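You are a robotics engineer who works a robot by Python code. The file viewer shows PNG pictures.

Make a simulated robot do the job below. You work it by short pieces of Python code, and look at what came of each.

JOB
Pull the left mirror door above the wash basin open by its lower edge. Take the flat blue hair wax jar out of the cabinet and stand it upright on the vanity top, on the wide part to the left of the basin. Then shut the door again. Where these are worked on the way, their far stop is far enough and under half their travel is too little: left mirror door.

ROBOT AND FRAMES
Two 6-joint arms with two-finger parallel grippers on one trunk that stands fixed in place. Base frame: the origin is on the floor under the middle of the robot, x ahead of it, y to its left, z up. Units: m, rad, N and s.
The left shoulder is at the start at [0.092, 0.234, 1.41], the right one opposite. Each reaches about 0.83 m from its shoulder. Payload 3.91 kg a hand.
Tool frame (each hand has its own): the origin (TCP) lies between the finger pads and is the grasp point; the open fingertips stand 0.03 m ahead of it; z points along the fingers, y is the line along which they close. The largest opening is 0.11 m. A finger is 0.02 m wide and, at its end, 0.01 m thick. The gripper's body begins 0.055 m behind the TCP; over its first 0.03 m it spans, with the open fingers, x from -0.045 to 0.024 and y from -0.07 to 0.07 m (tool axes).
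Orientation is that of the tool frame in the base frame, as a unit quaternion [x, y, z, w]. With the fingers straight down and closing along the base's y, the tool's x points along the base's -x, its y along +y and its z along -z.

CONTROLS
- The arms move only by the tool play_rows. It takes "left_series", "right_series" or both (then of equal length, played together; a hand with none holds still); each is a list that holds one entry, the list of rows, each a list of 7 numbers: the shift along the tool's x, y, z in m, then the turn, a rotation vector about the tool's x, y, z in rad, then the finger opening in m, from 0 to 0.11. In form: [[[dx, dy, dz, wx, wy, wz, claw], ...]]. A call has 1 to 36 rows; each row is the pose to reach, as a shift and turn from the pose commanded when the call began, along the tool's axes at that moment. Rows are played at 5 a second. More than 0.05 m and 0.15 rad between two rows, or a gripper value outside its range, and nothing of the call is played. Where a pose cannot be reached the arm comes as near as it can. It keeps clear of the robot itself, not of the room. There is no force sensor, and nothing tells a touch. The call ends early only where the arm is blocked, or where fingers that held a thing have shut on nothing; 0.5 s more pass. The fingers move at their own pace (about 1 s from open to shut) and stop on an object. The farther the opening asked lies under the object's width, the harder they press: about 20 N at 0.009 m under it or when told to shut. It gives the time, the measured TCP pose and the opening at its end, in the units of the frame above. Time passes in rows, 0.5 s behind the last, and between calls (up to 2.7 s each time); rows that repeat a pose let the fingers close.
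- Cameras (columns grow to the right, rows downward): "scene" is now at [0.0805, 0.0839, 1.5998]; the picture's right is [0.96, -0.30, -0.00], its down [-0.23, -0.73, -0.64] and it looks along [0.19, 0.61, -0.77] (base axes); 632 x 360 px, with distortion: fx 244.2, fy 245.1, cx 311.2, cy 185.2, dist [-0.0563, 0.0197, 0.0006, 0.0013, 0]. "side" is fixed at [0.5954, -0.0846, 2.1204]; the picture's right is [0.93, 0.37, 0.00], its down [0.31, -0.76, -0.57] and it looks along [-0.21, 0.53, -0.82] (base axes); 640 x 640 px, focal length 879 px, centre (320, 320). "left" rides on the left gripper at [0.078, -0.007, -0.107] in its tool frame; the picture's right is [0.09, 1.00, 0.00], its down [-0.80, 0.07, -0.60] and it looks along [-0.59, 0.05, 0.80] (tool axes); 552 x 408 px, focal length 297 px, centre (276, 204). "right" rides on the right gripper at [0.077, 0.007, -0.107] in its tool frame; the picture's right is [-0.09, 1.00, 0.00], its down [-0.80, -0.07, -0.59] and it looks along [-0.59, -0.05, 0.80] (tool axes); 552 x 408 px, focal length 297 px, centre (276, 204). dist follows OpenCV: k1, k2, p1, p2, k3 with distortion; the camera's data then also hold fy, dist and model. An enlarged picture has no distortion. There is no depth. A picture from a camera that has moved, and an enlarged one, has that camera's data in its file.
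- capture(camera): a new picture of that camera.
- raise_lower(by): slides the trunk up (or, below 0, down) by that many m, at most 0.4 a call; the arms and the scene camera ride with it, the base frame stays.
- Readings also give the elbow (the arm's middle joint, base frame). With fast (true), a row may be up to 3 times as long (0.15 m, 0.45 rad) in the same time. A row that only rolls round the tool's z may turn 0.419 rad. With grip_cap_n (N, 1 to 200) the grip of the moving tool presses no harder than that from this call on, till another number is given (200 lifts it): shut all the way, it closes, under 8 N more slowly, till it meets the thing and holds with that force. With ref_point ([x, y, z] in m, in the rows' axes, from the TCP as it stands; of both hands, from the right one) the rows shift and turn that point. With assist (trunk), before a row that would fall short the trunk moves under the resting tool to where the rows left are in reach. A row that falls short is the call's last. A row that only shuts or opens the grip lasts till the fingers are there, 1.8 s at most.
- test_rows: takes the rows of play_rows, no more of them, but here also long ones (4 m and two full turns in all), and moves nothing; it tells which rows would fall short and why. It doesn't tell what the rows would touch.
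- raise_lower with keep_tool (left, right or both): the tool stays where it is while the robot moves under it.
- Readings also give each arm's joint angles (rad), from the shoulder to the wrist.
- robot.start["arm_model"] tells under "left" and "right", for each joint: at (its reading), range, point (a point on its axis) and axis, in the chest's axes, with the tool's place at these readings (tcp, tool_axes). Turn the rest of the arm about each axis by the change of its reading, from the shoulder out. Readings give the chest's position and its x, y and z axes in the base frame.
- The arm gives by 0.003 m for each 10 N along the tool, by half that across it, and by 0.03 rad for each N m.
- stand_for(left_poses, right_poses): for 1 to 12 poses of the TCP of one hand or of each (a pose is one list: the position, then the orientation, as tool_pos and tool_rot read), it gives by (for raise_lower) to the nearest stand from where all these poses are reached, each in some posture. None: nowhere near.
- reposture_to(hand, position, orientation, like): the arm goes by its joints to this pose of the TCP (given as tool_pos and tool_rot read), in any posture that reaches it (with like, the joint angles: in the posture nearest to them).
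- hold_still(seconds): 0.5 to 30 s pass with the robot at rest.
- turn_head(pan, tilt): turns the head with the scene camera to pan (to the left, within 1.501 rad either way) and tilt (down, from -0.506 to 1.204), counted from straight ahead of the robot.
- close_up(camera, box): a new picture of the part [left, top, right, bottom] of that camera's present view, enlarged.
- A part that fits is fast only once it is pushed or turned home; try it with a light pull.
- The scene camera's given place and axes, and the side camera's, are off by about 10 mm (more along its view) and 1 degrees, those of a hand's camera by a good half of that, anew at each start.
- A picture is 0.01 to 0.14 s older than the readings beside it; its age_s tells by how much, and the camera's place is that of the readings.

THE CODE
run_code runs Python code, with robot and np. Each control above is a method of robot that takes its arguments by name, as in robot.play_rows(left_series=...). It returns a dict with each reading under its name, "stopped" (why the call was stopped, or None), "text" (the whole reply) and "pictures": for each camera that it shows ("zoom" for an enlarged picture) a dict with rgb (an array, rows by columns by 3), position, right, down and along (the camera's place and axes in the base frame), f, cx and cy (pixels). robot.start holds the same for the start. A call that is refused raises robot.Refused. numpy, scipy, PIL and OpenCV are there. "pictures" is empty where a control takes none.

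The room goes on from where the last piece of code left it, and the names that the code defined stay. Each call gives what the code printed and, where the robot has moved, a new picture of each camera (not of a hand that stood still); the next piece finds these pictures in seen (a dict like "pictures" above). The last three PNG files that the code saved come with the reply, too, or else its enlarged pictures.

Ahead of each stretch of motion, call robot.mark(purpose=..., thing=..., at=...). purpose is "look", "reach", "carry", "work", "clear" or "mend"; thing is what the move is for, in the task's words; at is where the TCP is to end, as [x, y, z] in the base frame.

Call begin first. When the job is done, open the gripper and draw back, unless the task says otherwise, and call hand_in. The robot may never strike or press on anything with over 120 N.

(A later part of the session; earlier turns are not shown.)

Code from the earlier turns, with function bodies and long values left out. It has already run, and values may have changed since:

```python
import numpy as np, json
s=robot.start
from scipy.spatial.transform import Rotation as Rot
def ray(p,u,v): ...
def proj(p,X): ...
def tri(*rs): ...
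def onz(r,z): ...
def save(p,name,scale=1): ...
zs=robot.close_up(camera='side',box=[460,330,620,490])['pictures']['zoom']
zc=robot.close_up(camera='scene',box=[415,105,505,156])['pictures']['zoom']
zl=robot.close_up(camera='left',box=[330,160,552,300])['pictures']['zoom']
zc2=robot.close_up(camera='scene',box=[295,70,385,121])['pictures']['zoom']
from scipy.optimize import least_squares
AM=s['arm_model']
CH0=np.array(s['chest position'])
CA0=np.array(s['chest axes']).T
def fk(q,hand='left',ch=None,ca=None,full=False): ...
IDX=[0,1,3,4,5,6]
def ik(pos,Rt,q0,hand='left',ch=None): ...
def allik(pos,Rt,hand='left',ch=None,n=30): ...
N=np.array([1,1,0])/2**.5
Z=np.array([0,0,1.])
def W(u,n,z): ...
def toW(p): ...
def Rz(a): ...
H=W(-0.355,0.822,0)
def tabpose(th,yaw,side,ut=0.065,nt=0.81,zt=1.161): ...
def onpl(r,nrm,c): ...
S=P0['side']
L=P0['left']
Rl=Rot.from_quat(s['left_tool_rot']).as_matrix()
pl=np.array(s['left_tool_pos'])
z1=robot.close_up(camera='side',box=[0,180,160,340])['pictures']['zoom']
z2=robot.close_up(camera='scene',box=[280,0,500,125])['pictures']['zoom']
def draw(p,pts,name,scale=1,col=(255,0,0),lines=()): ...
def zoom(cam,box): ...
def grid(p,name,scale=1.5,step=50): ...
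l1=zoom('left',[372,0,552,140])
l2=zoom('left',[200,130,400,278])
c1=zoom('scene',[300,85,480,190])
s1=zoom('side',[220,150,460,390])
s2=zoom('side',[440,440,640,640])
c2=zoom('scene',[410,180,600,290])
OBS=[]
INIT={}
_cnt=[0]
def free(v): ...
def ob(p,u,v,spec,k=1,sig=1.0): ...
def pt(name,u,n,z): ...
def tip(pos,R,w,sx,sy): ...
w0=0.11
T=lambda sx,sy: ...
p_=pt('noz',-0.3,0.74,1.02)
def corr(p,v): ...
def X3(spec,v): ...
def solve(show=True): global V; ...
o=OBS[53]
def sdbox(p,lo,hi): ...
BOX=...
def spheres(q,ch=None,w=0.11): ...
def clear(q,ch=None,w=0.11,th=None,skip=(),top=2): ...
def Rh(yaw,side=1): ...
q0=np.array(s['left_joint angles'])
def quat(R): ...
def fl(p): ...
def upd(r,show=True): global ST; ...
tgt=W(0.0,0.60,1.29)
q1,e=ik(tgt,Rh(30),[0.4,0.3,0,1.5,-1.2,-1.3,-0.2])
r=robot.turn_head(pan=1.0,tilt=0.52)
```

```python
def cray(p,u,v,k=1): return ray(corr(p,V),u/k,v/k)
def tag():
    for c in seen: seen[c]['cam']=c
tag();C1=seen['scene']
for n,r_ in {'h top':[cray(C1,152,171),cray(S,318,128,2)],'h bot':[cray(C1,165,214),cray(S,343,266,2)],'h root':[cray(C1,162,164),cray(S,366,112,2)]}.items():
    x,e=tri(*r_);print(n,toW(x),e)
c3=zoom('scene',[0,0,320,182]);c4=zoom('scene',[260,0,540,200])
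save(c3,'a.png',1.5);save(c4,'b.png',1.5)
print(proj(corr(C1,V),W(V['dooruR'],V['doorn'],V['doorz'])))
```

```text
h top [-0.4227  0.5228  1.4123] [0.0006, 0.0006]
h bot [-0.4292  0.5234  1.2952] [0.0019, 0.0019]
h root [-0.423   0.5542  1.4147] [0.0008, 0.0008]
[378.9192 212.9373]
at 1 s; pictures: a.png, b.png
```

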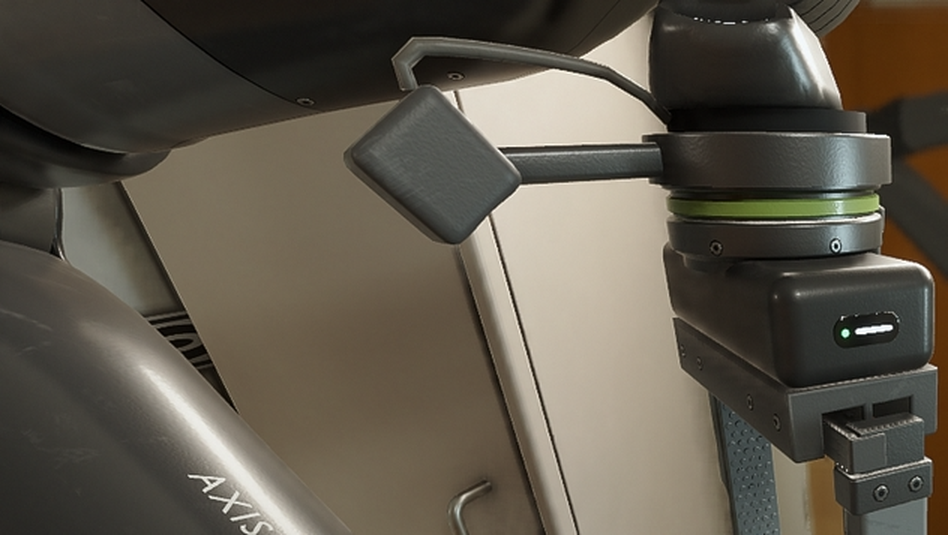

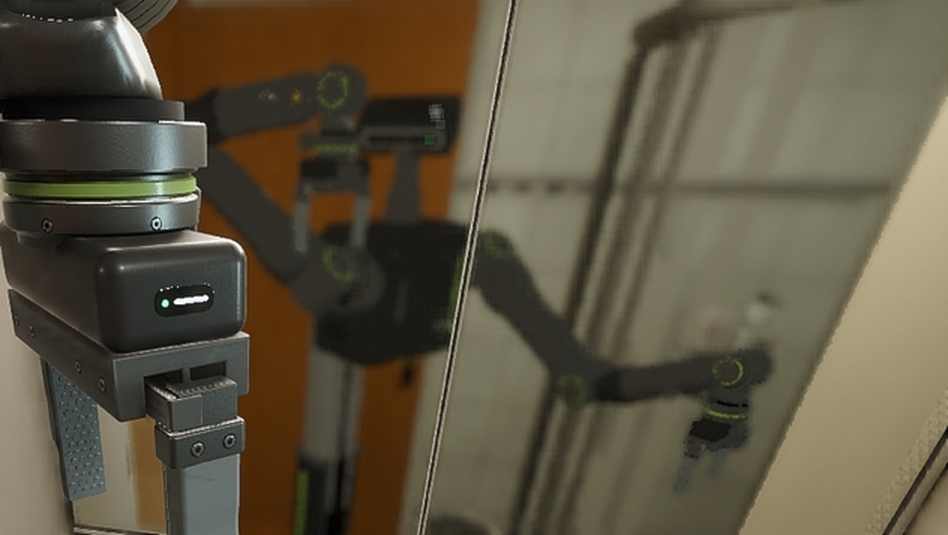

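```python
BOX['handle']=([-0.435,0.515,1.28],[-0.415,0.56,1.425])
robot.mark(purpose='reach',thing='lower edge of the left mirror door',at=fl(tgt))
r=upd(robot.reposture_to(hand='left',position=fl(tgt),orientation=quat(Rh(30)),like=fl(q1)));print(r['text'])
```

```text
Traceback (most recent call last):
  File "code13", line 4, in <module>
    r=upd(robot.reposture_to(hand='left',position=fl(tgt),orientation=quat(Rh(30)),like=fl(q1)));print(r['text'])
          ~~~~~~~~~~~~~~~~~~^^^^^^^^^^^^^^^^^^^^^^^^^^^^^^^^^^^^^^^^^^^^^^^^^^^^^^^^^^^^^^^^^^^
Refused: it found no way there; nothing moved
at 1 s; pictures: scene, side
```

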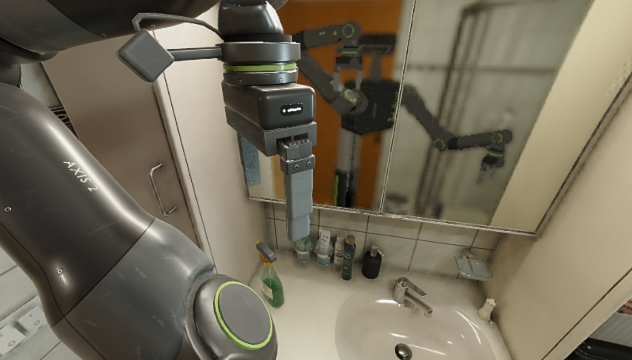

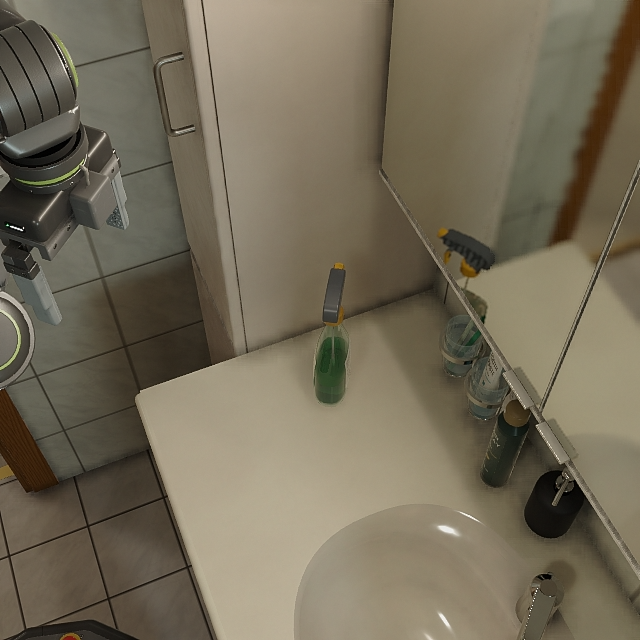

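```python
ST=r
CMD=[np.array(ST['left_tool_pos']),Rot.from_quat(ST['left_tool_rot']).as_matrix()]
def mkrows(poses):
    p0,R0=CMD
    return [[*map(float,R0.T@(p-p0)),*map(float,Rot.from_matrix(R0.T@R).as_rotvec()),float(w)] for p,R,w in poses]
def test(poses):
    t=robot.test_rows(left_series=[mkrows(poses)]);print(t['text']);return t
def segd(p,a,b):
    t=np.clip((p-a)@(b-a)/((b-a)@(b-a)),0,1);return np.linalg.norm(p-a-t*(b-a))
poses=[]
for t in np.linspace(0,1,31)[1:]:
    q=q0+t*(q1-q0);p,R,P=fk(q,full=True);poses.append((p,R,0.11))
    cam=p+R@[.088,-.007,-.12]
    print(round(t,2),q[IDX].round(2),'cam-fore',round(segd(cam,P[4],P[5]),3),'cam-up',round(segd(cam,P[1],P[3]),3),'tcp-up',round(segd(p,P[1],P[3]),3),toW(p).round(2))
t=test(poses)
t=test([(tgt,Rh(30),0.11)])
print(t.keys())
print(robot.stand_for(left_poses=[fl(tgt)+quat(Rh(30))])['text'])
```

```text
0.03 [ 0.75  2.44  2.24  2.62 -1.7   0.51] cam-fore 0.077 cam-up 0.139 tcp-up 0.165 [-0.08  0.39  1.51]
0.07 [ 0.74  2.36  2.24  2.48 -1.7   0.46] cam-fore 0.075 cam-up 0.137 tcp-up 0.185 [-0.07  0.42  1.5 ]
0.1 [ 0.72  2.28  2.24  2.34 -1.69  0.41] cam-fore 0.073 cam-up 0.138 tcp-up 0.205 [-0.07  0.45  1.49]
0.13 [ 0.7   2.2   2.24  2.21 -1.69  0.36] cam-fore 0.071 cam-up 0.142 tcp-up 0.225 [-0.06  0.47  1.48]
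0.17 [ 0.68  2.12  2.24  2.07 -1.68  0.31] cam-fore 0.069 cam-up 0.147 tcp-up 0.244 [-0.06  0.5   1.47]
0.2 [ 0.66  2.04  2.24  1.94 -1.67  0.26] cam-fore 0.068 cam-up 0.154 tcp-up 0.262 [-0.05  0.53  1.47]
0.23 [ 0.65  1.96  2.24  1.8  -1.67  0.21] cam-fore 0.067 cam-up 0.161 tcp-up 0.278 [-0.04  0.55  1.46]
0.27 [ 0.63  1.88  2.24  1.67 -1.66  0.16] cam-fore 0.066 cam-up 0.169 tcp-up 0.292 [-0.03  0.57  1.45]
0.3 [ 0.61  1.8   2.25  1.53 -1.66  0.11] cam-fore 0.065 cam-up 0.176 tcp-up 0.305 [-0.01  0.59  1.44]
0.33 [ 0.59  1.72  2.25  1.4  -1.65  0.07] cam-fore 0.064 cam-up 0.183 tcp-up 0.316 [-0.    0.61  1.43]
0.37 [ 0.57  1.64  2.25  1.26 -1.64  0.02] cam-fore 0.064 cam-up 0.19 tcp-up 0.325 [0.01 0.63 1.43]
0.4 [ 0.56  1.56  2.25  1.13 -1.64 -0.03] cam-fore 0.064 cam-up 0.195 tcp-up 0.332 [0.02 0.64 1.42]
0.43 [ 0.54  1.48  2.25  0.99 -1.63 -0.08] cam-fore 0.065 cam-up 0.2 tcp-up 0.338 [0.03 0.65 1.41]
0.47 [ 0.52  1.4   2.25  0.85 -1.62 -0.13] cam-fore 0.065 cam-up 0.205 tcp-up 0.343 [0.04 0.67 1.41]
0.5 [ 0.5   1.32  2.25  0.72 -1.62 -0.18] cam-fore 0.066 cam-up 0.209 tcp-up 0.346 [0.05 0.68 1.4 ]
0.53 [ 0.48  1.24  2.25  0.58 -1.61 -0.23] cam-fore 0.068 cam-up 0.212 tcp-up 0.349 [0.05 0.68 1.39]
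0.57 [ 0.47  1.16  2.25  0.45 -1.61 -0.28] cam-fore 0.069 cam-up 0.215 tcp-up 0.351 [0.06 0.69 1.39]
0.6 [ 0.45  1.08  2.25  0.31 -1.6  -0.33] cam-fore 0.071 cam-up 0.217 tcp-up 0.353 [0.06 0.69 1.38]
0.63 [ 0.43  1.    2.26  0.18 -1.59 -0.38] cam-fore 0.073 cam-up 0.219 tcp-up 0.354 [0.06 0.7  1.37]
0.67 [ 0.41  0.92  2.26  0.04 -1.59 -0.43] cam-fore 0.075 cam-up 0.221 tcp-up 0.355 [0.06 0.7  1.37]
0.7 [ 0.4   0.84  2.26 -0.09 -1.58 -0.47] cam-fore 0.077 cam-up 0.222 tcp-up 0.356 [0.06 0.7  1.36]
0.73 [ 0.38  0.76  2.26 -0.23 -1.58 -0.52] cam-fore 0.079 cam-up 0.223 tcp-up 0.357 [0.06 0.7  1.35]
0.77 [ 0.36  0.68  2.26 -0.36 -1.57 -0.57] cam-fore 0.082 cam-up 0.222 tcp-up 0.357 [0.05 0.69 1.34]
0.8 [ 0.34  0.6   2.26 -0.5  -1.56 -0.62] cam-fore 0.084 cam-up 0.221 tcp-up 0.357 [0.05 0.68 1.34]
0.83 [ 0.32  0.52  2.26 -0.64 -1.56 -0.67] cam-fore 0.086 cam-up 0.219 tcp-up 0.356 [0.04 0.67 1.33]
0.87 [ 0.31  0.44  2.26 -0.77 -1.55 -0.72] cam-fore 0.089 cam-up 0.216 tcp-up 0.355 [0.03 0.66 1.32]
0.9 [ 0.29  0.36  2.26 -0.91 -1.55 -0.77] cam-fore 0.091 cam-up 0.212 tcp-up 0.352 [0.02 0.65 1.31]
0.93 [ 0.27  0.28  2.27 -1.04 -1.54 -0.82] cam-fore 0.093 cam-up 0.207 tcp-up 0.348 [0.02 0.64 1.3 ]
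0.97 [ 0.25  0.2   2.27 -1.18 -1.53 -0.87] cam-fore 0.096 cam-up 0.201 tcp-up 0.342 [0.01 0.62 1.3 ]
1.0 [ 0.23  0.12  2.27 -1.31 -1.53 -0.92] cam-fore 0.098 cam-up 0.193 tcp-up 0.335 [0.   0.6  1.29]
every row is in reach
left hand would fall short: row 1 (row 1: joint 2 at its end (1 is at the shoulder); short by 0.316 m and 1.501 rad; another posture of the arm reaches the last pose; with assist the robot looks for a place from which the rows are in reach)
dict_keys(['stopped', 'text', 'left hand would fall short', 'pictures'])
by: 0.0
at 1 s; pictures: scene, side
```

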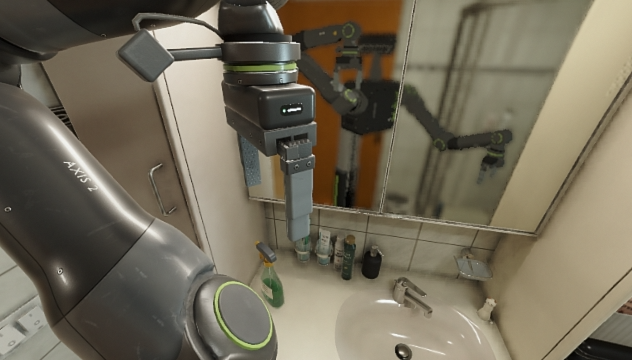

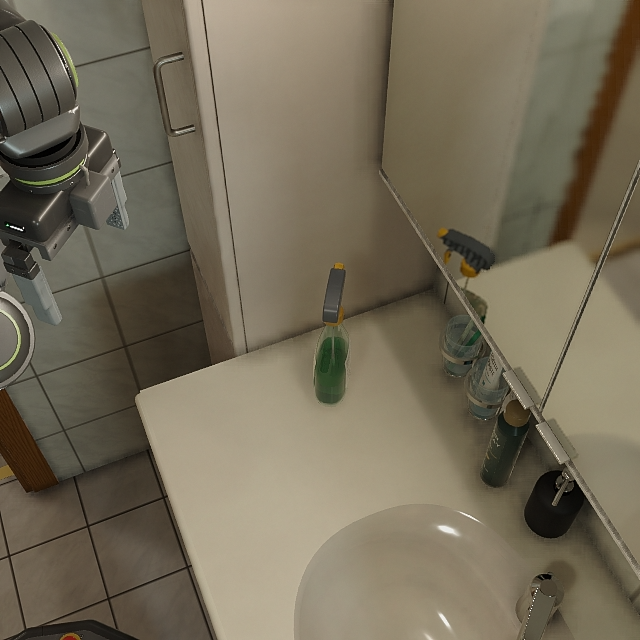

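```python
def camfore(q):
    p,R,P=fk(q,full=True);return segd(p+R@[.088,-.007,-.12],P[4],P[5])
print(camfore(q0))
for tg,yaw,side,seed in [(W(0.06,0.63,1.26),5,1,-1.2),(W(0.08,0.62,1.24),10,1,-1.2),(W(0.10,0.60,1.22),15,1,-1.2),(W(0.12,0.60,1.20),15,1,-1.2),(W(0.12,0.58,1.20),5,1,-1.2),(W(0.10,0.58,1.20),0,1,-1.2),(W(0.08,0.58,1.22),-10,1,-1.2),(W(0.08,0.6,1.24),20,-1,1.9)]:
    qq,e=ik(tg,Rh(yaw,side),[0.4,0.3,0,1.5,seed,-1.3*side,-0.2])
    ts=np.linspace(0,1,41);a=fk(q0)[0];d=(tg-a)/np.linalg.norm(tg-a)
    print(toW(tg),yaw,qq.round(2),round(e,4),'cam',round(min(camfore(q0+t*(qq-q0)) for t in ts),3),'dev',round(max(np.linalg.norm(np.cross(fk(q0+t*(qq-q0))[0]-a,d)) for t in ts),3),min(clear(q0+t*(qq-q0),top=1) for t in ts),min(clear(q0+t*(qq-q0),skip=('tall','handle'),top=1) for t in ts))
```

```text
0.07929200989329462
[0.06 0.63 1.26] 5 [ 0.14  0.17  0.    2.25 -0.94 -1.22 -0.86] 0.0 cam 0.073 dev 0.107 [(0.021, 'tall', 'elbow')] [(0.061, 'mirror', 'finger')]
[0.08 0.62 1.24] 10 [ 0.15  0.01  0.    2.15 -1.16 -1.16 -0.81] 0.0 cam 0.074 dev 0.137 [(0.021, 'tall', 'elbow')] [(0.042, 'mirror', 'finger')]
[0.1  0.6  1.22] 15 [ 0.15 -0.15  0.    2.05 -1.39 -1.12 -0.71] 0.0 cam 0.076 dev 0.172 [(0.021, 'tall', 'elbow')] [(0.025, 'mirror', 'finger')]
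[0.12 0.6  1.2 ] 15 [ 0.16 -0.19  0.    1.96 -1.47 -1.09 -0.61] 0.0 cam 0.077 dev 0.195 [(0.007, 'mirror', 'finger')] [(0.007, 'mirror', 'finger')]
[0.12 0.58 1.2 ] 5 [ 0.04 -0.24  0.    2.09 -1.34 -0.89 -0.73] 0.0 cam 0.078 dev 0.17 [(0.021, 'tall', 'elbow')] [(0.043, 'mirror', 'finger')]
[0.1  0.58 1.2 ] 0 [-0.02 -0.16  0.    2.18 -1.16 -0.85 -0.8 ] 0.0 cam 0.078 dev 0.149 [(0.02, 'tall', 'elbow')] [(0.065, 'mirror', 'finger')]
[0.08 0.58 1.22] -10 [-0.08  0.03  0.    2.32 -0.81 -0.88 -0.94] 0.0 cam 0.077 dev 0.106 [(0.019, 'tall', 'elbow')] [(0.106, 'mirror', 'finger')]
[0.08 0.6  1.24] 20 [ 0.19 -0.12  0.    2.09  1.74  1.22 -0.76] 0.0 cam 0.079 dev 0.242 [(0.022, 'tall', 'elbow')] [(0.091, 'mirror', 'finger')]
at 1 s; pictures: none, as the robot has not moved
```

```python
tgt=W(0.085,0.60,1.225)
q1,e=ik(tgt,Rh(2),[0.2,0.1,0,2.1,-1.1,-1.1,-0.8]);print(q1,e)
print(min(clear(q0+t*(q1-q0),skip=('tall','handle')) for t in np.linspace(0,1,41)))
robot.mark(purpose='reach',thing='lower edge of the left mirror door',at=fl(tgt))
try:
    r=upd(robot.reposture_to(hand='left',position=fl(tgt),orientation=quat(Rh(2)),like=fl(q1)));print(r['text'])
except robot.Refused as ex: print('refused',ex)
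```

```text
[ 0.0461 -0.0373  0.      2.2122 -1.07   -1.0031 -0.8495] 2.9939300848430437e-13
[(0.066, 'mirror', 'finger'), (0.185, 'spray', 'elbow')]
refused it found no way there; nothing moved
at 1 s; pictures: scene, side
```

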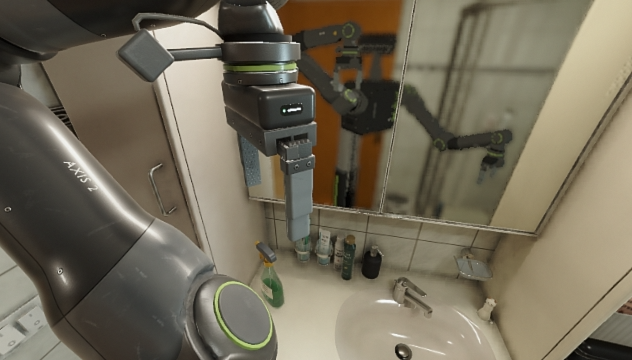

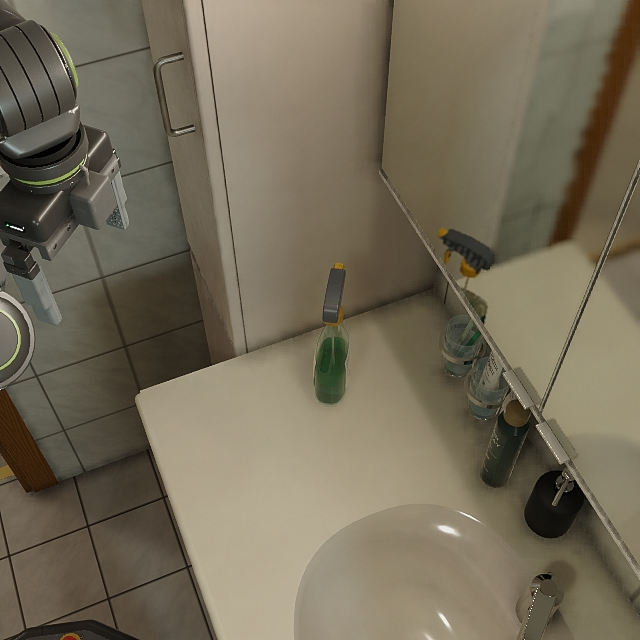

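```python
c5=zoom('scene',[400,100,520,168])
def mir(x): x=np.array(x);nn=Rz(V['psi'])@N;return x+2*(V['doorn']-x@nn)*nn
Pr=fk(ST['right_joint angles'],'right',full=True)[2]
cc=corr(c5,V)
pts=[]
for ctr in (np.array(ST['right_elbow']),Pr[5]):
    m=mir(ctr);d=m-cc['position'];d/=np.linalg.norm(d);a=np.cross(d,Z);a/=np.linalg.norm(a);b=np.cross(d,a)
    pts+=[m]+[m+0.05*(np.cos(t)*a+np.sin(t)*b) for t in np.linspace(0,6.28,20)]
draw(cc,pts,'a.png',2)
c6=zoom('scene',[0,20,160,111]);save(c6,'b.png',1.5)
print(proj(corr(C1,V),ST['left_elbow']))
ts=np.linspace(0,1,201)
E=np.array([toW(fk(q0+t*(q1-q0),full=True)[2][3]) for t in ts]);d=sdbox(E,*BOX['tall']);print(d.min(),E[d.argmin()])
for n,r_ in {'corner':[cray(c3,500,330,1.5)],'gap':[cray(c3,540,390,1.5)]}.items():
    o1,d1=r_[0];o2,d2=cray(S,*{'corner':(402,130),'gap':(420,130)}[n],2)
    x,e=tri((o1*[1,1,0],d1*[1,1,0]/np.linalg.norm(d1[:2])),(o2*[1,1,0],d2*[1,1,0]/np.linalg.norm(d2[:2])));print(n,toW(x))
```

```text
[-135.0926   38.1685]
0.07548799721030766 [-0.3122  0.5069  1.4519]
corner [-0.3831  0.5661  0.    ]
gap [-0.3712  0.5742  0.    ]
at 1 s; pictures: a.png, b.png
```

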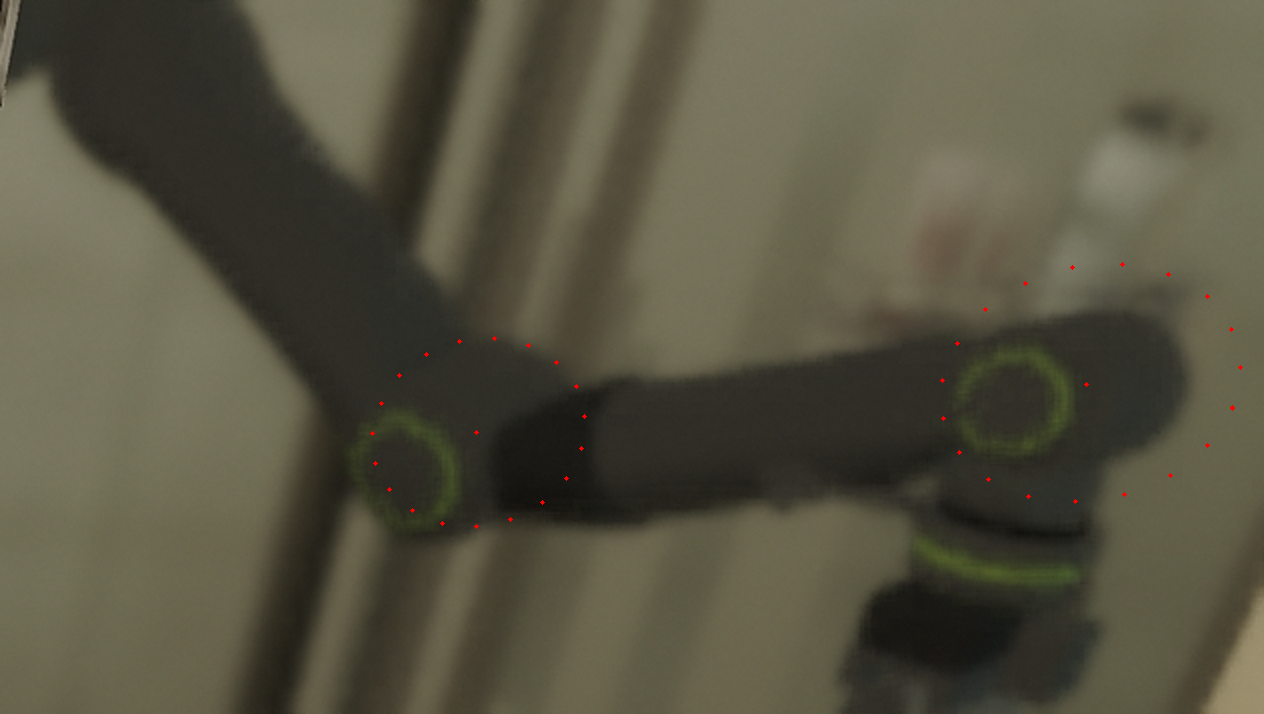

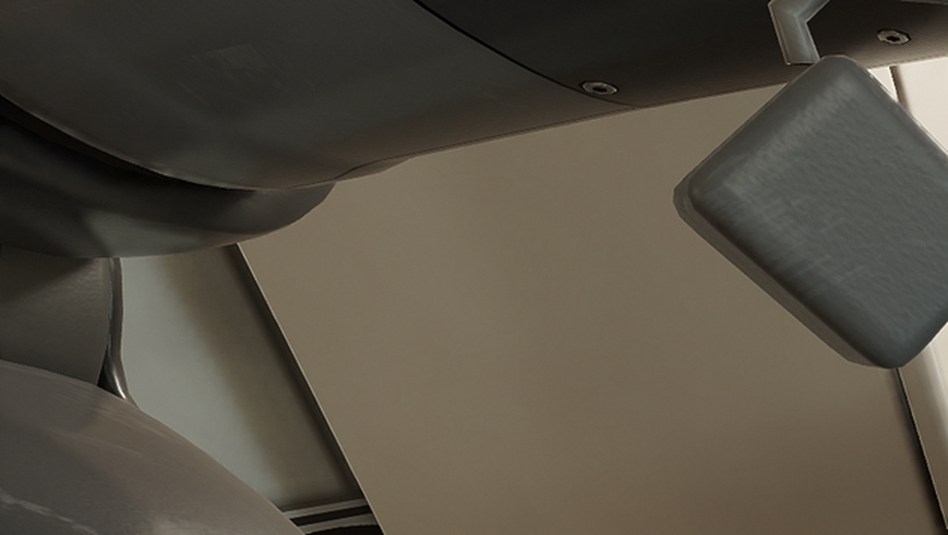

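```python
H=W(V['dooruL']+0.004,V['doorn']+0.008,0)
def grip(th,phi,uc=0.055,gap=0.0015,z=None):
    # th door angle, phi hand yaw against the door's normal; fingertip corner (-x side) lies 'gap' off the mirror
    z=V['tabz']-0.002 if z is None else z
    R=Rh(phi);p=W(uc,V['doorn']-gap,z)-R@np.array([-0.0097,0,0.03])
    A=Rz(-np.radians(th));return H+A@(p-H),A@R
for dz in (0,0.038):
  ch=CH0+Z*dz
  for th in (40,45,50,55,60,65,70,75):
    row=[]
    for yaw in (20,30,40,50,60,70,80,90):
        q,e=ik(*grip(th,yaw),[-0.9,0.5,0,2.1,-1.5,-0.8,0.3],ch=ch)
        row.append(f'{yaw}:{q[0]:.2f}/{q[1]:.2f}/{q[3]:.2f}' if e<1e-3 else f'{yaw}:--')
    print(dz,th,' '.join(row))
ch=CH0+Z*0.038
pg,Rg=grip(0,25);pre=pg-0.045*Rg[:,2]
qpre,e=ik(pre,Rg,q1,ch=ch);print(qpre,e,toW(pre))
def bez(Q,t):
    Q=[np.array(x,float) for x in Q]
    while len(Q)>1: Q=[a+t*(b-a) for a,b in zip(Q[:-1],Q[1:])]
    return Q[0]
QB=[q0,[0.35,1.6,0,2.3,1.5,-1.3,0.1],[-0.15,0.2,0,2.45,-0.9,-0.85,-0.75],qpre]
for t in np.linspace(0,1,19):
    q=bez(QB,t);p,R,P=fk(q,ch=ch,full=True);print(round(t,2),q[IDX].round(2),toW(p).round(3),toW(R[:,2]).round(2),round(camfore(q),3),clear(q,ch,w=0.06))
```

```text
0 40 20:-0.72/0.54/2.44 30:-0.63/0.31/2.46 40:-0.54/0.09/2.45 50:-0.45/-0.08/2.42 60:-0.35/-0.18/2.36 70:-0.24/-0.22/2.28 80:-0.13/-0.21/2.18 90:-0.01/-0.16/2.08
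0 45 20:-0.89/0.67/2.44 30:-0.81/0.43/2.48 40:-0.72/0.19/2.50 50:-0.63/-0.02/2.49 60:-0.53/-0.18/2.45 70:-0.42/-0.27/2.39 80:-0.30/-0.29/2.31 90:-0.18/-0.25/2.22
0 50 20:-1.07/0.80/2.40 30:-0.99/0.57/2.47 40:-0.91/0.32/2.51 50:-- 60:-0.72/-0.11/2.51 70:-0.62/-0.26/2.47 80:-0.50/-0.33/2.42 90:-0.37/-0.32/2.35
0 55 20:-- 30:-- 40:-1.09/0.48/2.47 50:-1.00/0.25/2.51 60:-- 70:-- 80:-0.69/-0.30/2.49 90:-0.56/-0.35/2.44
0 60 20:-- 30:-- 40:-- 50:-- 60:-1.09/0.20/2.51 70:-- 80:-- 90:-0.76/-0.29/2.51
0 65 20:-- 30:-- 40:-- 50:-- 60:-- 70:-- 80:-- 90:--
0 70 20:-- 30:-- 40:-- 50:-- 60:-- 70:-- 80:-- 90:--
0 75 20:-- 30:-- 40:-- 50:-- 60:-- 70:-- 80:-- 90:--
0.038 40 20:-0.71/0.44/2.32 30:-0.65/0.24/2.34 40:-0.57/0.06/2.33 50:-0.49/-0.08/2.30 60:-0.39/-0.17/2.24 70:-0.28/-0.21/2.17 80:-0.17/-0.20/2.08 90:-0.05/-0.16/1.98
0.038 45 20:-0.86/0.54/2.32 30:-0.80/0.34/2.36 40:-0.73/0.14/2.37 50:-0.65/-0.04/2.36 60:-0.56/-0.17/2.33 70:-0.46/-0.25/2.27 80:-0.34/-0.26/2.20 90:-0.22/-0.24/2.12
0.038 50 20:-1.01/0.65/2.29 30:-0.96/0.46/2.34 40:-0.89/0.25/2.38 50:-0.82/0.05/2.39 60:-0.74/-0.11/2.38 70:-0.64/-0.23/2.35 80:-0.53/-0.29/2.30 90:-0.40/-0.29/2.23
0.038 55 20:-1.14/0.76/2.23 30:-1.10/0.58/2.30 40:-1.04/0.38/2.35 50:-0.98/0.18/2.39 60:-0.91/-0.00/2.40 70:-0.82/-0.16/2.40 80:-0.71/-0.27/2.37 90:-0.59/-0.31/2.32
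0.038 60 20:-- 30:-- 40:-- 50:-1.13/0.33/2.35 60:-1.06/0.15/2.39 70:-0.98/-0.03/2.40 80:-0.88/-0.17/2.40 90:-0.77/-0.26/2.38
0.038 65 20:-- 30:-- 40:-- 50:-- 60:-- 70:-1.13/0.13/2.38 80:-1.04/-0.02/2.40 90:-0.94/-0.15/2.41
0.038 70 20:-- 30:-- 40:-- 50:-- 60:-- 70:-- 80:-- 90:-1.10/0.01/2.39
0.038 75 20:-- 30:-- 40:-- 50:-- 60:-- 70:-- 80:-- 90:--
[ 0.3464  0.2113  0.      1.4723 -1.2822 -1.2962 -0.2488] 1.6185543768138585e-08 [0.0779 0.7365 1.1787]
0.0 [ 0.77  2.52  2.24  2.75 -1.71  0.56] [-0.078  0.357  1.552] [ 0.  0. -1.] 0.079 [(0.213, 'tall', 'elbow'), (0.272, 'lwall', 'elbow')]
0.06 [ 0.7   2.36  2.25  2.53 -1.64  0.48] [-0.063  0.409  1.528] [ 0.03  0.08 -1.  ] 0.08 [(0.159, 'tall', 'elbow'), (0.25, 'handle', 'upper')]
0.11 [ 0.63  2.19  2.26  2.3  -1.57  0.39] [-0.043  0.459  1.5  ] [ 0.1   0.16 -0.98] 0.081 [(0.108, 'tall', 'elbow'), (0.201, 'handle', 'elbow')]
0.17 [ 0.56  2.03  2.27  2.04 -1.51  0.3 ] [-0.019  0.505  1.469] [ 0.18  0.24 -0.95] 0.082 [(0.065, 'tall', 'elbow'), (0.151, 'handle', 'elbow')]
0.22 [ 0.49  1.85  2.28  1.78 -1.44  0.21] [0.01  0.544 1.438] [ 0.29  0.31 -0.9 ] 0.084 [(0.034, 'tall', 'elbow'), (0.102, 'handle', 'elbow')]
0.28 [ 0.42  1.68  2.28  1.51 -1.38  0.12] [0.039 0.577 1.41 ] [ 0.41  0.39 -0.83] 0.087 [(0.019, 'tall', 'elbow'), (0.064, 'handle', 'elbow')]
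0.33 [ 0.36  1.51  2.28  1.23 -1.32  0.03] [0.065 0.605 1.386] [ 0.51  0.47 -0.72] 0.09 [(0.02, 'tall', 'elbow'), (0.052, 'handle', 'elbow')]
0.39 [ 0.31  1.34  2.28  0.96 -1.27 -0.05] [0.085 0.629 1.367] [ 0.57  0.55 -0.6 ] 0.093 [(0.031, 'tall', 'elbow'), (0.065, 'handle', 'elbow')]
0.44 [ 0.26  1.17  2.27  0.68 -1.22 -0.13] [0.097 0.649 1.351] [ 0.6   0.65 -0.48] 0.096 [(0.049, 'tall', 'elbow'), (0.08, 'handle', 'elbow')]
0.5 [ 0.21  1.02  2.24  0.41 -1.18 -0.21] [0.1   0.667 1.336] [ 0.57  0.74 -0.35] 0.099 [(0.073, 'tall', 'elbow'), (0.085, 'mirror', 'finger')]
0.56 [ 0.18  0.87  2.21  0.15 -1.15 -0.27] [0.096 0.682 1.32 ] [ 0.5   0.83 -0.25] 0.101 [(0.073, 'mirror', 'finger'), (0.102, 'tall', 'elbow')]
0.61 [ 0.16  0.73  2.17 -0.11 -1.13 -0.32] [0.088 0.694 1.302] [ 0.39  0.91 -0.17] 0.102 [(0.065, 'mirror', 'finger'), (0.134, 'tall', 'elbow')]
0.67 [ 0.14  0.6   2.12 -0.34 -1.11 -0.36] [0.077 0.702 1.283] [ 0.26  0.96 -0.12] 0.103 [(0.06, 'mirror', 'finger'), (0.169, 'tall', 'elbow')]
0.72 [ 0.14  0.49  2.05 -0.56 -1.11 -0.39] [0.068 0.707 1.263] [ 0.12  0.99 -0.08] 0.104 [(0.057, 'mirror', 'finger'), (0.202, 'tall', 'elbow')]
0.78 [ 0.15  0.39  1.97 -0.76 -1.12 -0.4 ] [0.063 0.709 1.242] [-0.01  1.   -0.06] 0.103 [(0.057, 'mirror', 'finger'), (0.183, 'back', 'finger')]
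0.83 [ 0.18  0.31  1.87 -0.94 -1.14 -0.39] [0.062 0.712 1.222] [-0.13  0.99 -0.05] 0.102 [(0.055, 'mirror', 'finger'), (0.164, 'back', 'finger')]
0.89 [ 0.22  0.26  1.76 -1.08 -1.18 -0.37] [0.066 0.716 1.204] [-0.24  0.97 -0.03] 0.1 [(0.052, 'mirror', 'finger'), (0.147, 'back', 'finger')]
0.94 [ 0.27  0.22  1.62 -1.2  -1.23 -0.32] [0.072 0.724 1.189] [-0.33  0.94 -0.02] 0.097 [(0.045, 'mirror', 'finger'), (0.131, 'back', 'finger')]
1.0 [ 0.35  0.21  1.47 -1.28 -1.3  -0.25] [0.078 0.736 1.179] [-0.42  0.91  0.  ] 0.092 [(0.033, 'mirror', 'finger'), (0.115, 'back', 'finger')]
at 1 s; pictures: none, as the robot has not moved
```

```python
def swing(dr,ch,n=36,w1=0.04):
    out=[];off=CMD[0]-fk(q0,ch=ch)[0];a1=CA0@np.array(AM['left']['axis'][0])
    for i in range(1,n+1):
        x=i/n;t=0.6*x+0.4*(3*x*x-2*x**3)
        q=bez(QB,t);p,R,P=fk(q,ch=ch,full=True)
        rad=P[5]-P[0];rad-=a1*(rad@a1);rad/=np.linalg.norm(rad)
        out.append((p+off*max(0,1-t/0.15)+rad*dr*np.exp(-((t-0.31)/0.15)**2),Rot.from_matrix(R).as_matrix(),0.11+(w1-0.11)*min(1,t/0.6)))
    return out
def steps(poses):
    pp=[tuple(CMD)]+[x[:2] for x in poses]
    return max(np.linalg.norm(a[0]-b[0]) for a,b in zip(pp,pp[1:])),max(Rot.from_matrix(a[1].T@b[1]).magnitude() for a,b in zip(pp,pp[1:]))
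for dr in (-0.012,-0.008,-0.005,-0.003,-0.001,0,0.002,0.004,0.007,0.01):
    ps=swing(dr,CH0);print(dr,np.round(steps(ps),3),end=' ');test(ps)
```

```text
-0.012 [0.028 0.105] left hand would fall short: row 8, 9, 10, 11, 12 (row 8: the arm can't take that pose from this posture; short by 0.009 m and 0.035 rad; another posture of the arm reaches the last pose; with assist the robot looks for a place from which the rows are in reach)
-0.008 [0.029 0.105] left hand would fall short: row 9, 10, 11 (row 9: the arm can't take that pose from this posture; short by 0.019 m and 0.07 rad; another posture of the arm reaches the last pose; with assist the robot looks for a place from which the rows are in reach)
-0.005 [0.029 0.105] left hand would fall short: row 10 (row 10: the arm can't take that pose from this posture; short by 0.028 m and 0.105 rad; another posture of the arm reaches the last pose; with assist the robot looks for a place from which the rows are in reach)
-0.003 [0.029 0.105] every row is in reach
-0.001 [0.029 0.105] every row is in reach
0 [0.03  0.105] every row is in reach
0.002 [0.03  0.105] left hand would fall short: row 17, 18, 19, 20, 21, 22, 23, 24, 25, 26, 27, 28, 29, 30, 31, 32, 33, 34, 35, 36 (row 17: joint 2 at its end (1 is at the shoulder); short by 0.005 m and 0.035 rad; another posture of the arm reaches the last pose; with assist the robot looks for a place from which the rows are in reach)
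0.004 [0.03  0.105] left hand would fall short: row 17, 18, 19, 20, 21, 22, 23, 24, 25, 26, 27, 28, 29, 30, 31, 32, 33, 34, 35, 36 (row 17: joint 2 at its end (1 is at the shoulder); short by 0.006 m and 0.035 rad; another posture of the arm reaches the last pose; with assist the robot looks for a place from which the rows are in reach)
0.007 [0.03  0.105] left hand would fall short: row 17, 18, 19, 20, 21, 22, 23, 24, 25, 26, 27, 28, 29, 30, 31, 32, 33, 34, 35, 36 (row 17: joint 2 at its end (1 is at the shoulder); short by 0.007 m and 0.035 rad; another posture of the arm reaches the last pose; with assist the robot looks for a place from which the rows are in reach)
0.01 [0.031 0.105] left hand would fall short: row 17, 18, 19, 20, 21, 22, 23, 24, 25, 26, 27, 28, 29, 30, 31, 32, 33, 34, 35, 36 (row 17: joint 2 at its end (1 is at the shoulder); short by 0.007 m and 0.052 rad; another posture of the arm reaches the last pose; with assist the robot looks for a place from which the rows are in reach)
at 1 s; pictures: scene, side
```

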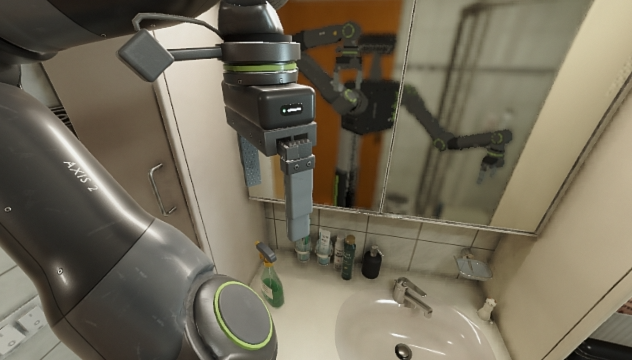

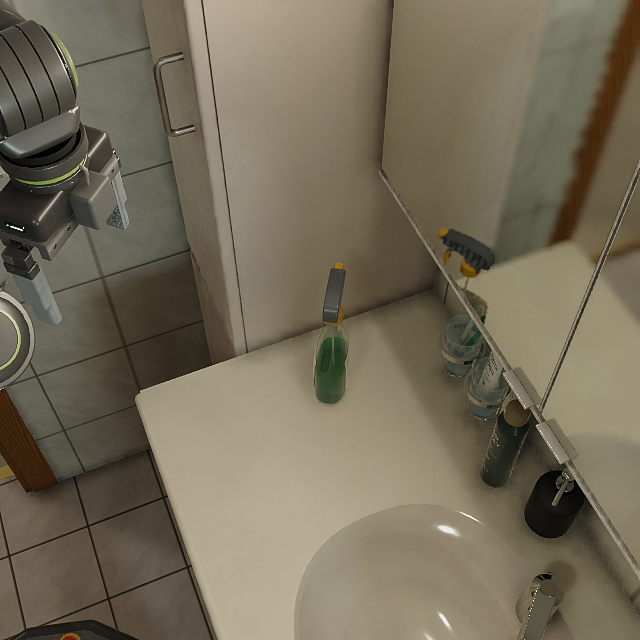

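```python
def sync(r):
    CMD[0]=np.array(r['left_tool_pos']);CMD[1]=Rot.from_quat(r['left_tool_rot']).as_matrix()
def play(poses,**kw):
    st=steps(poses);assert st[0]<=0.05 and st[1]<=0.15 and len(poses)<=36,(st,len(poses))
    rows=mkrows(poses);t=robot.test_rows(left_series=[rows])
    if 'every row is in reach' not in t['text']: print('NOT PLAYED',t['text']);return None
    r=upd(robot.play_rows(left_series=[rows],**kw))
    err=np.array(r['left_tool_pos'])-poses[-1][0];print('err',toW(err),'rot',Rot.from_matrix(Rot.from_quat(r['left_tool_rot']).as_matrix()@poses[-1][1].T).as_rotvec())
    if r['stopped'] or np.linalg.norm(err)>0.02: print(r['text']);sync(r)
    else: CMD[0],CMD[1]=poses[-1][0].copy(),poses[-1][1].copy()
    return r
robot.mark(purpose='reach',thing='lower edge of the left mirror door',at=fl(pre))
r=upd(robot.raise_lower(by=0.035));sync(r);CH=np.array(r['chest position'])
ok=[dr for dr in np.arange(-0.005,0.0031,0.001) if 'every row' in robot.test_rows(left_series=[mkrows(swing(dr,CH))])['text']]
print(ok)
if ok: r=play(swing(float(np.median(ok)),CH))
```

```text
t 2.3 stopped None tcp [-0.0752  0.3619  1.5483] z [-0.    -0.003 -1.   ] y [-0.706  0.709 -0.002] w 0.1099 q [0.77, 2.515, 0.0, 2.234, 2.751, -1.71, 0.557] chest [0.0053, 0.0009, 1.4399]
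[np.float64(-0.003), np.float64(-0.002), np.float64(-0.001), np.float64(0.0), np.float64(0.001), np.float64(0.002)]
t 10.5 stopped None tcp [0.0766 0.7335 1.1773] z [-0.421  0.907  0.008] y [-0.002 -0.01   1.   ] w 0.0405 q [0.325, 0.209, 0.0, 1.517, -1.286, -1.299, -0.26] chest [0.0066, -0.0006, 1.4393]
err [-0.0014 -0.0024  0.0019] rot [ 0.0057 -0.0082 -0.0019]
at 11 s; pictures: scene, right, left, side
```

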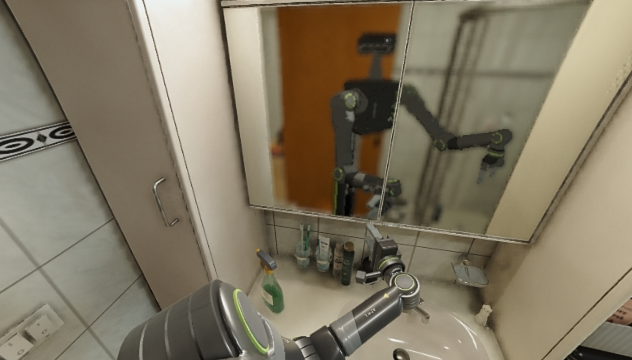

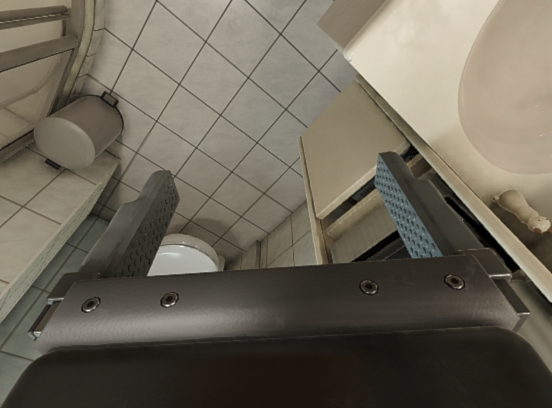

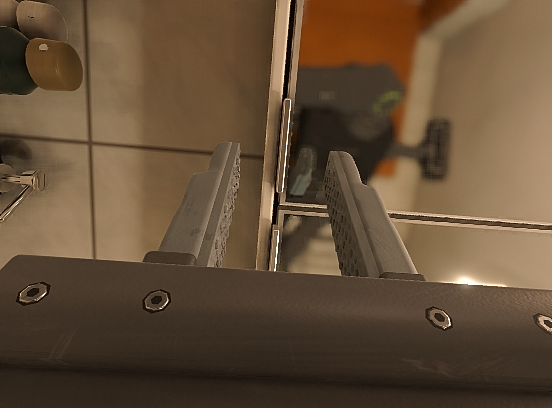

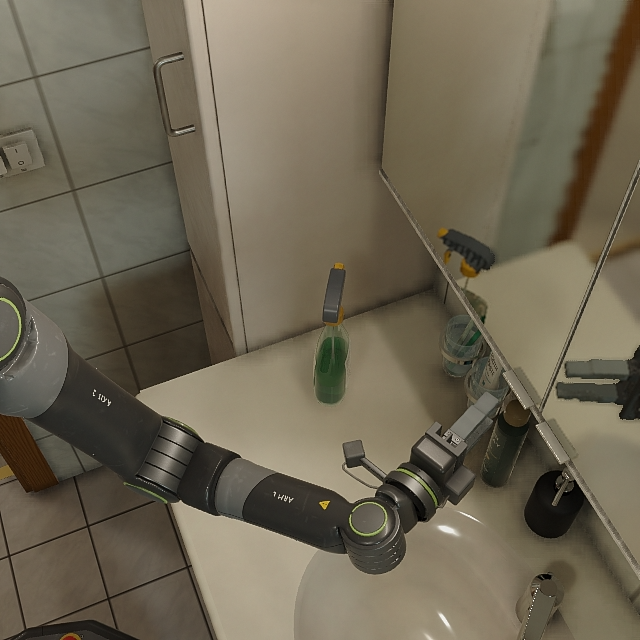

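```python
tag();L2=seen['left'];C2=seen['scene'];S2=seen['side'];ST2=ST
l3=zoom('left',[200,90,390,230]);s3=zoom('side',[450,340,590,480]);c7=zoom('scene',[345,205,425,250])
save(l3,'a.png',2);save(s3,'b.png',1.5);save(c7,'c.png',1.5)
print(l3['position'],L2['position'])
```

```text
[0.4614 0.391  1.1694] [0.4614 0.391  1.1694]
at 11 s; pictures: a.png, b.png, c.png
```

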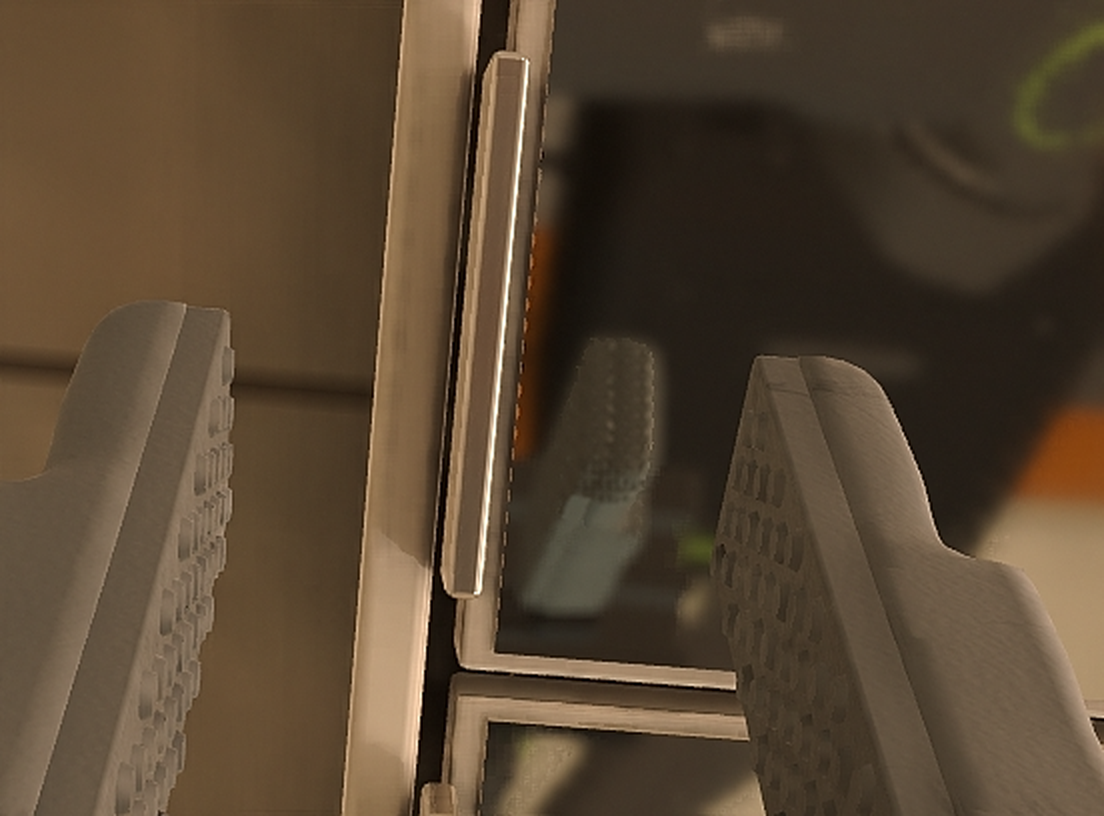

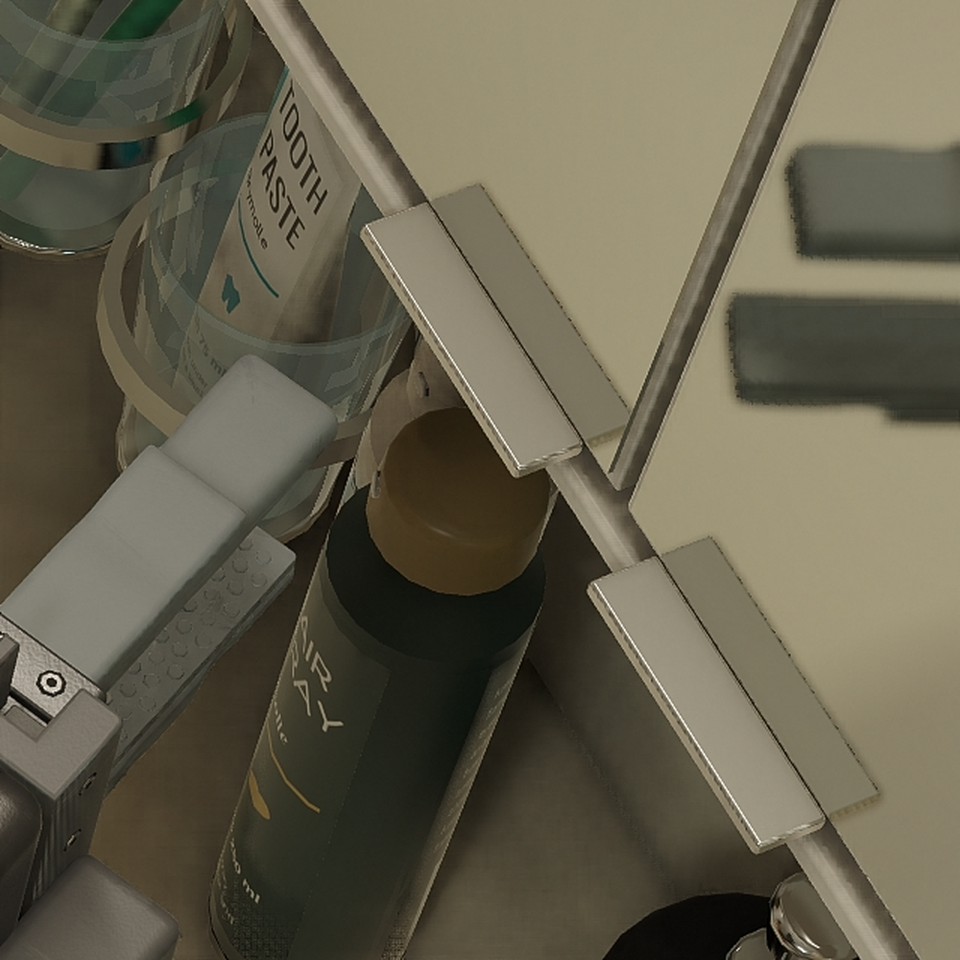

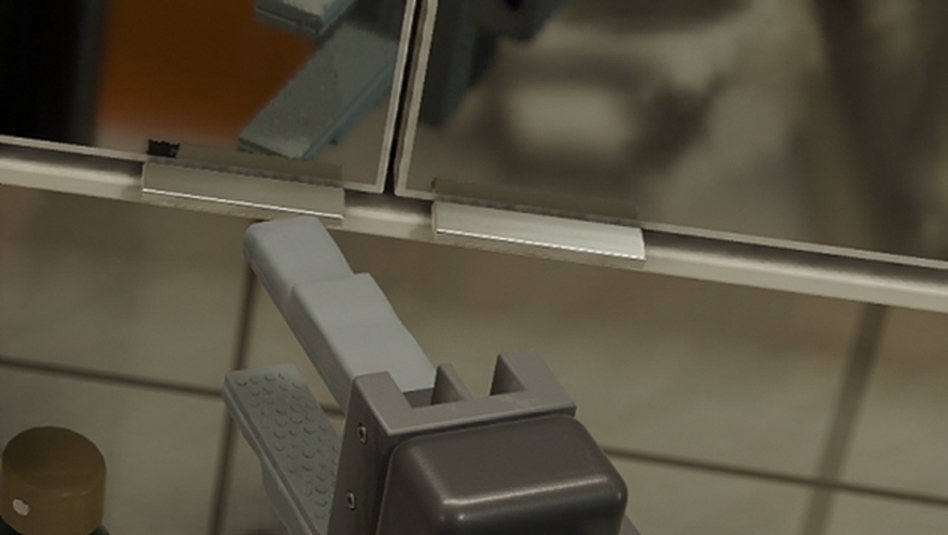

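```python
def TT(st): 
    return lambda sx,sy: tip(st['left_tool_pos'],Rot.from_quat(st['left_tool_rot']).as_matrix(),st['left_width'],sx,sy)
T2=TT(ST2)
ob(l3,228,310,T2(1,-1),2,1.5);ob(l3,755,357,T2(1,1),2,1.5)
ob(s3,294,553,T2(-1,-1),1.5,.5)
ob(c7,226,373,T2(1,-1),1.5,1);ob(c7,294,364,T2(-1,-1),1.5,1)
ob(l3,531,56,('tabuL','tabn','tabz'),2,1.5);ob(l3,481,598,('tabuR','tabn','tabz'),2,1.5);ob(l3,456,785,('rtuL','tabn','tabz'),2,1.5)
INIT['tabz0']=1.177
ob(l3,497,53,('tabuL','tabn','tabz0'),2,1.5);ob(l3,453,597,('tabuR','tabn','tabz0'),2,1.5)
ob(s3,362,226,('tabuL','tabn','tabz'),1.5,.5);ob(s3,517,469,('tabuR','tabn','tabz'),1.5,.5);ob(s3,429,202,('tabuL','doorn','tabz'),1.5,.5);ob(s3,584,443,('tabuR','doorn','tabz'),1.5,.5)
ob(c7,142,190,('tabuL','tabn','tabz'),1.5);ob(c7,343,217,('tabuR','tabn','tabz'),1.5);ob(c7,435,230,('rtuL','tabn','tabz'),1.5);ob(c7,646,259,('rtuR','tabn','tabz'),1.5)
ob(L2,90.5,143,('t2u','walln','tilez'));ob(c7,237,390,('t2u','walln','tilez'),1.5,3)
ob(L2,43.5,47,pt('dot',0,0,0));ob(c7,21,507,pt('dot',0,0,0),1.5);ob(s3,376,485,pt('dot',0,0,0),1.5)
solve()
R2=Rot.from_quat(ST2['left_tool_rot']).as_matrix()
print(toW(Rz(-V['psi'])@(np.array(ST2['left_tool_pos'])+R2@[-.0097,0,.03])))
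```

```text
code9:75: RuntimeWarning: invalid value encountered in sqrt
  sd=np.sqrt(np.diag(np.linalg.pinv(o.jac.T@o.jac)))
psi=-0.0007±0.0020; tipz=0.0297±0.0005; tipw=0.0097±0.0002; tabuL=0.0277±0.0016; tabuR=0.0829±0.0016; rtuL=0.1068±0.0016; rtuR=0.1626±0.0016; tabn=0.7998±0.0006; tabz=1.1819±0.0002; doorn=0.8134±0.0006; doorz=1.1820±0.0007; dooruL=-0.3577±0.0021; dooruR=0.0925±0.0016; vanz=0.8030±0.0023; tallu=-0.3707±0.0020; gapn=0.5741±0.0012; talln=0.5544±0.0031; walln=0.9526±0.0020; tilez=0.9814±0.0016; t0u=-0.3293±0.0023; t1u=-0.1281±0.0023; t2u=0.0695±0.0020; t3u=0.2699±0.0024; t4u=0.4688±0.0026; vanfn=0.2157±nan; tap_u=0.2253±0.0018; tap_n=0.8157±0.0014; tap_z=0.8955±0.0017; soapsp_u=0.1367±0.0020; soapsp_n=0.8655±0.0022; soapsp_z=0.9513±0.0026; soaptop_u=0.1066±0.0020; soaptop_n=0.9062±0.0023; soaptop_z=0.9610±0.0025; drain_u=0.2506±0.0030; drain_n=0.6761±0.0045; drain_z=0.6695±0.0082; eye1_u=0.5048±0.0045; eye1_n=0.7851±0.0050; eye1_z=0.8842±0.0058; eye2_u=0.5135±0.0045; eye2_n=0.7777±0.0050; eye2_z=0.8842±0.0058; tail_u=0.5340±0.0049; tail_n=0.7646±0.0051; tail_z=0.8091±0.0067; dot_u=0.0013±0.0018; dot_n=0.8509±0.0013; dot_z=1.0095±0.0011; diam_u=-0.0310±0.0020; diam_n=0.8844±0.0063; diam_z=0.8683±0.0071; noz_u=-0.2972±0.0024; noz_n=0.7181±0.0024; noz_z=1.0569±0.0033; left_t0=-0.0022±0.0003; left_w0=-0.0027±0.0010; left_t1=0.0004±0.0005; left_w1=-0.0050±0.0013; left_t2=0.0165±0.0006; left_w2=-0.0015±0.0013; side_t0=-0.0003±0.0021; side_w0=0.0087±0.0020; side_t1=0.0001±0.0020; side_w1=-0.0030±0.0020; side_t2=0.0021±0.0014; side_w2=-0.0024±0.0015; scene_t0=0.0022±0.0005; scene_w0=0.0114±0.0018; scene_t1=-0.0071±0.0012; scene_w1=-0.0032±0.0009; scene_t2=-0.0007±0.0007; scene_w2=-0.0071±0.0009; tabz0=1.1789±0.0003
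rms 0.929597748478822
61 scene t4u [ 1.2 -2.3]
77 left tool [-3.7 -1.2]
83 left rtuL [1.7 9.1]
[0.0722 0.7648 1.1776]
at 11 s; pictures: none, as the robot has not moved
```

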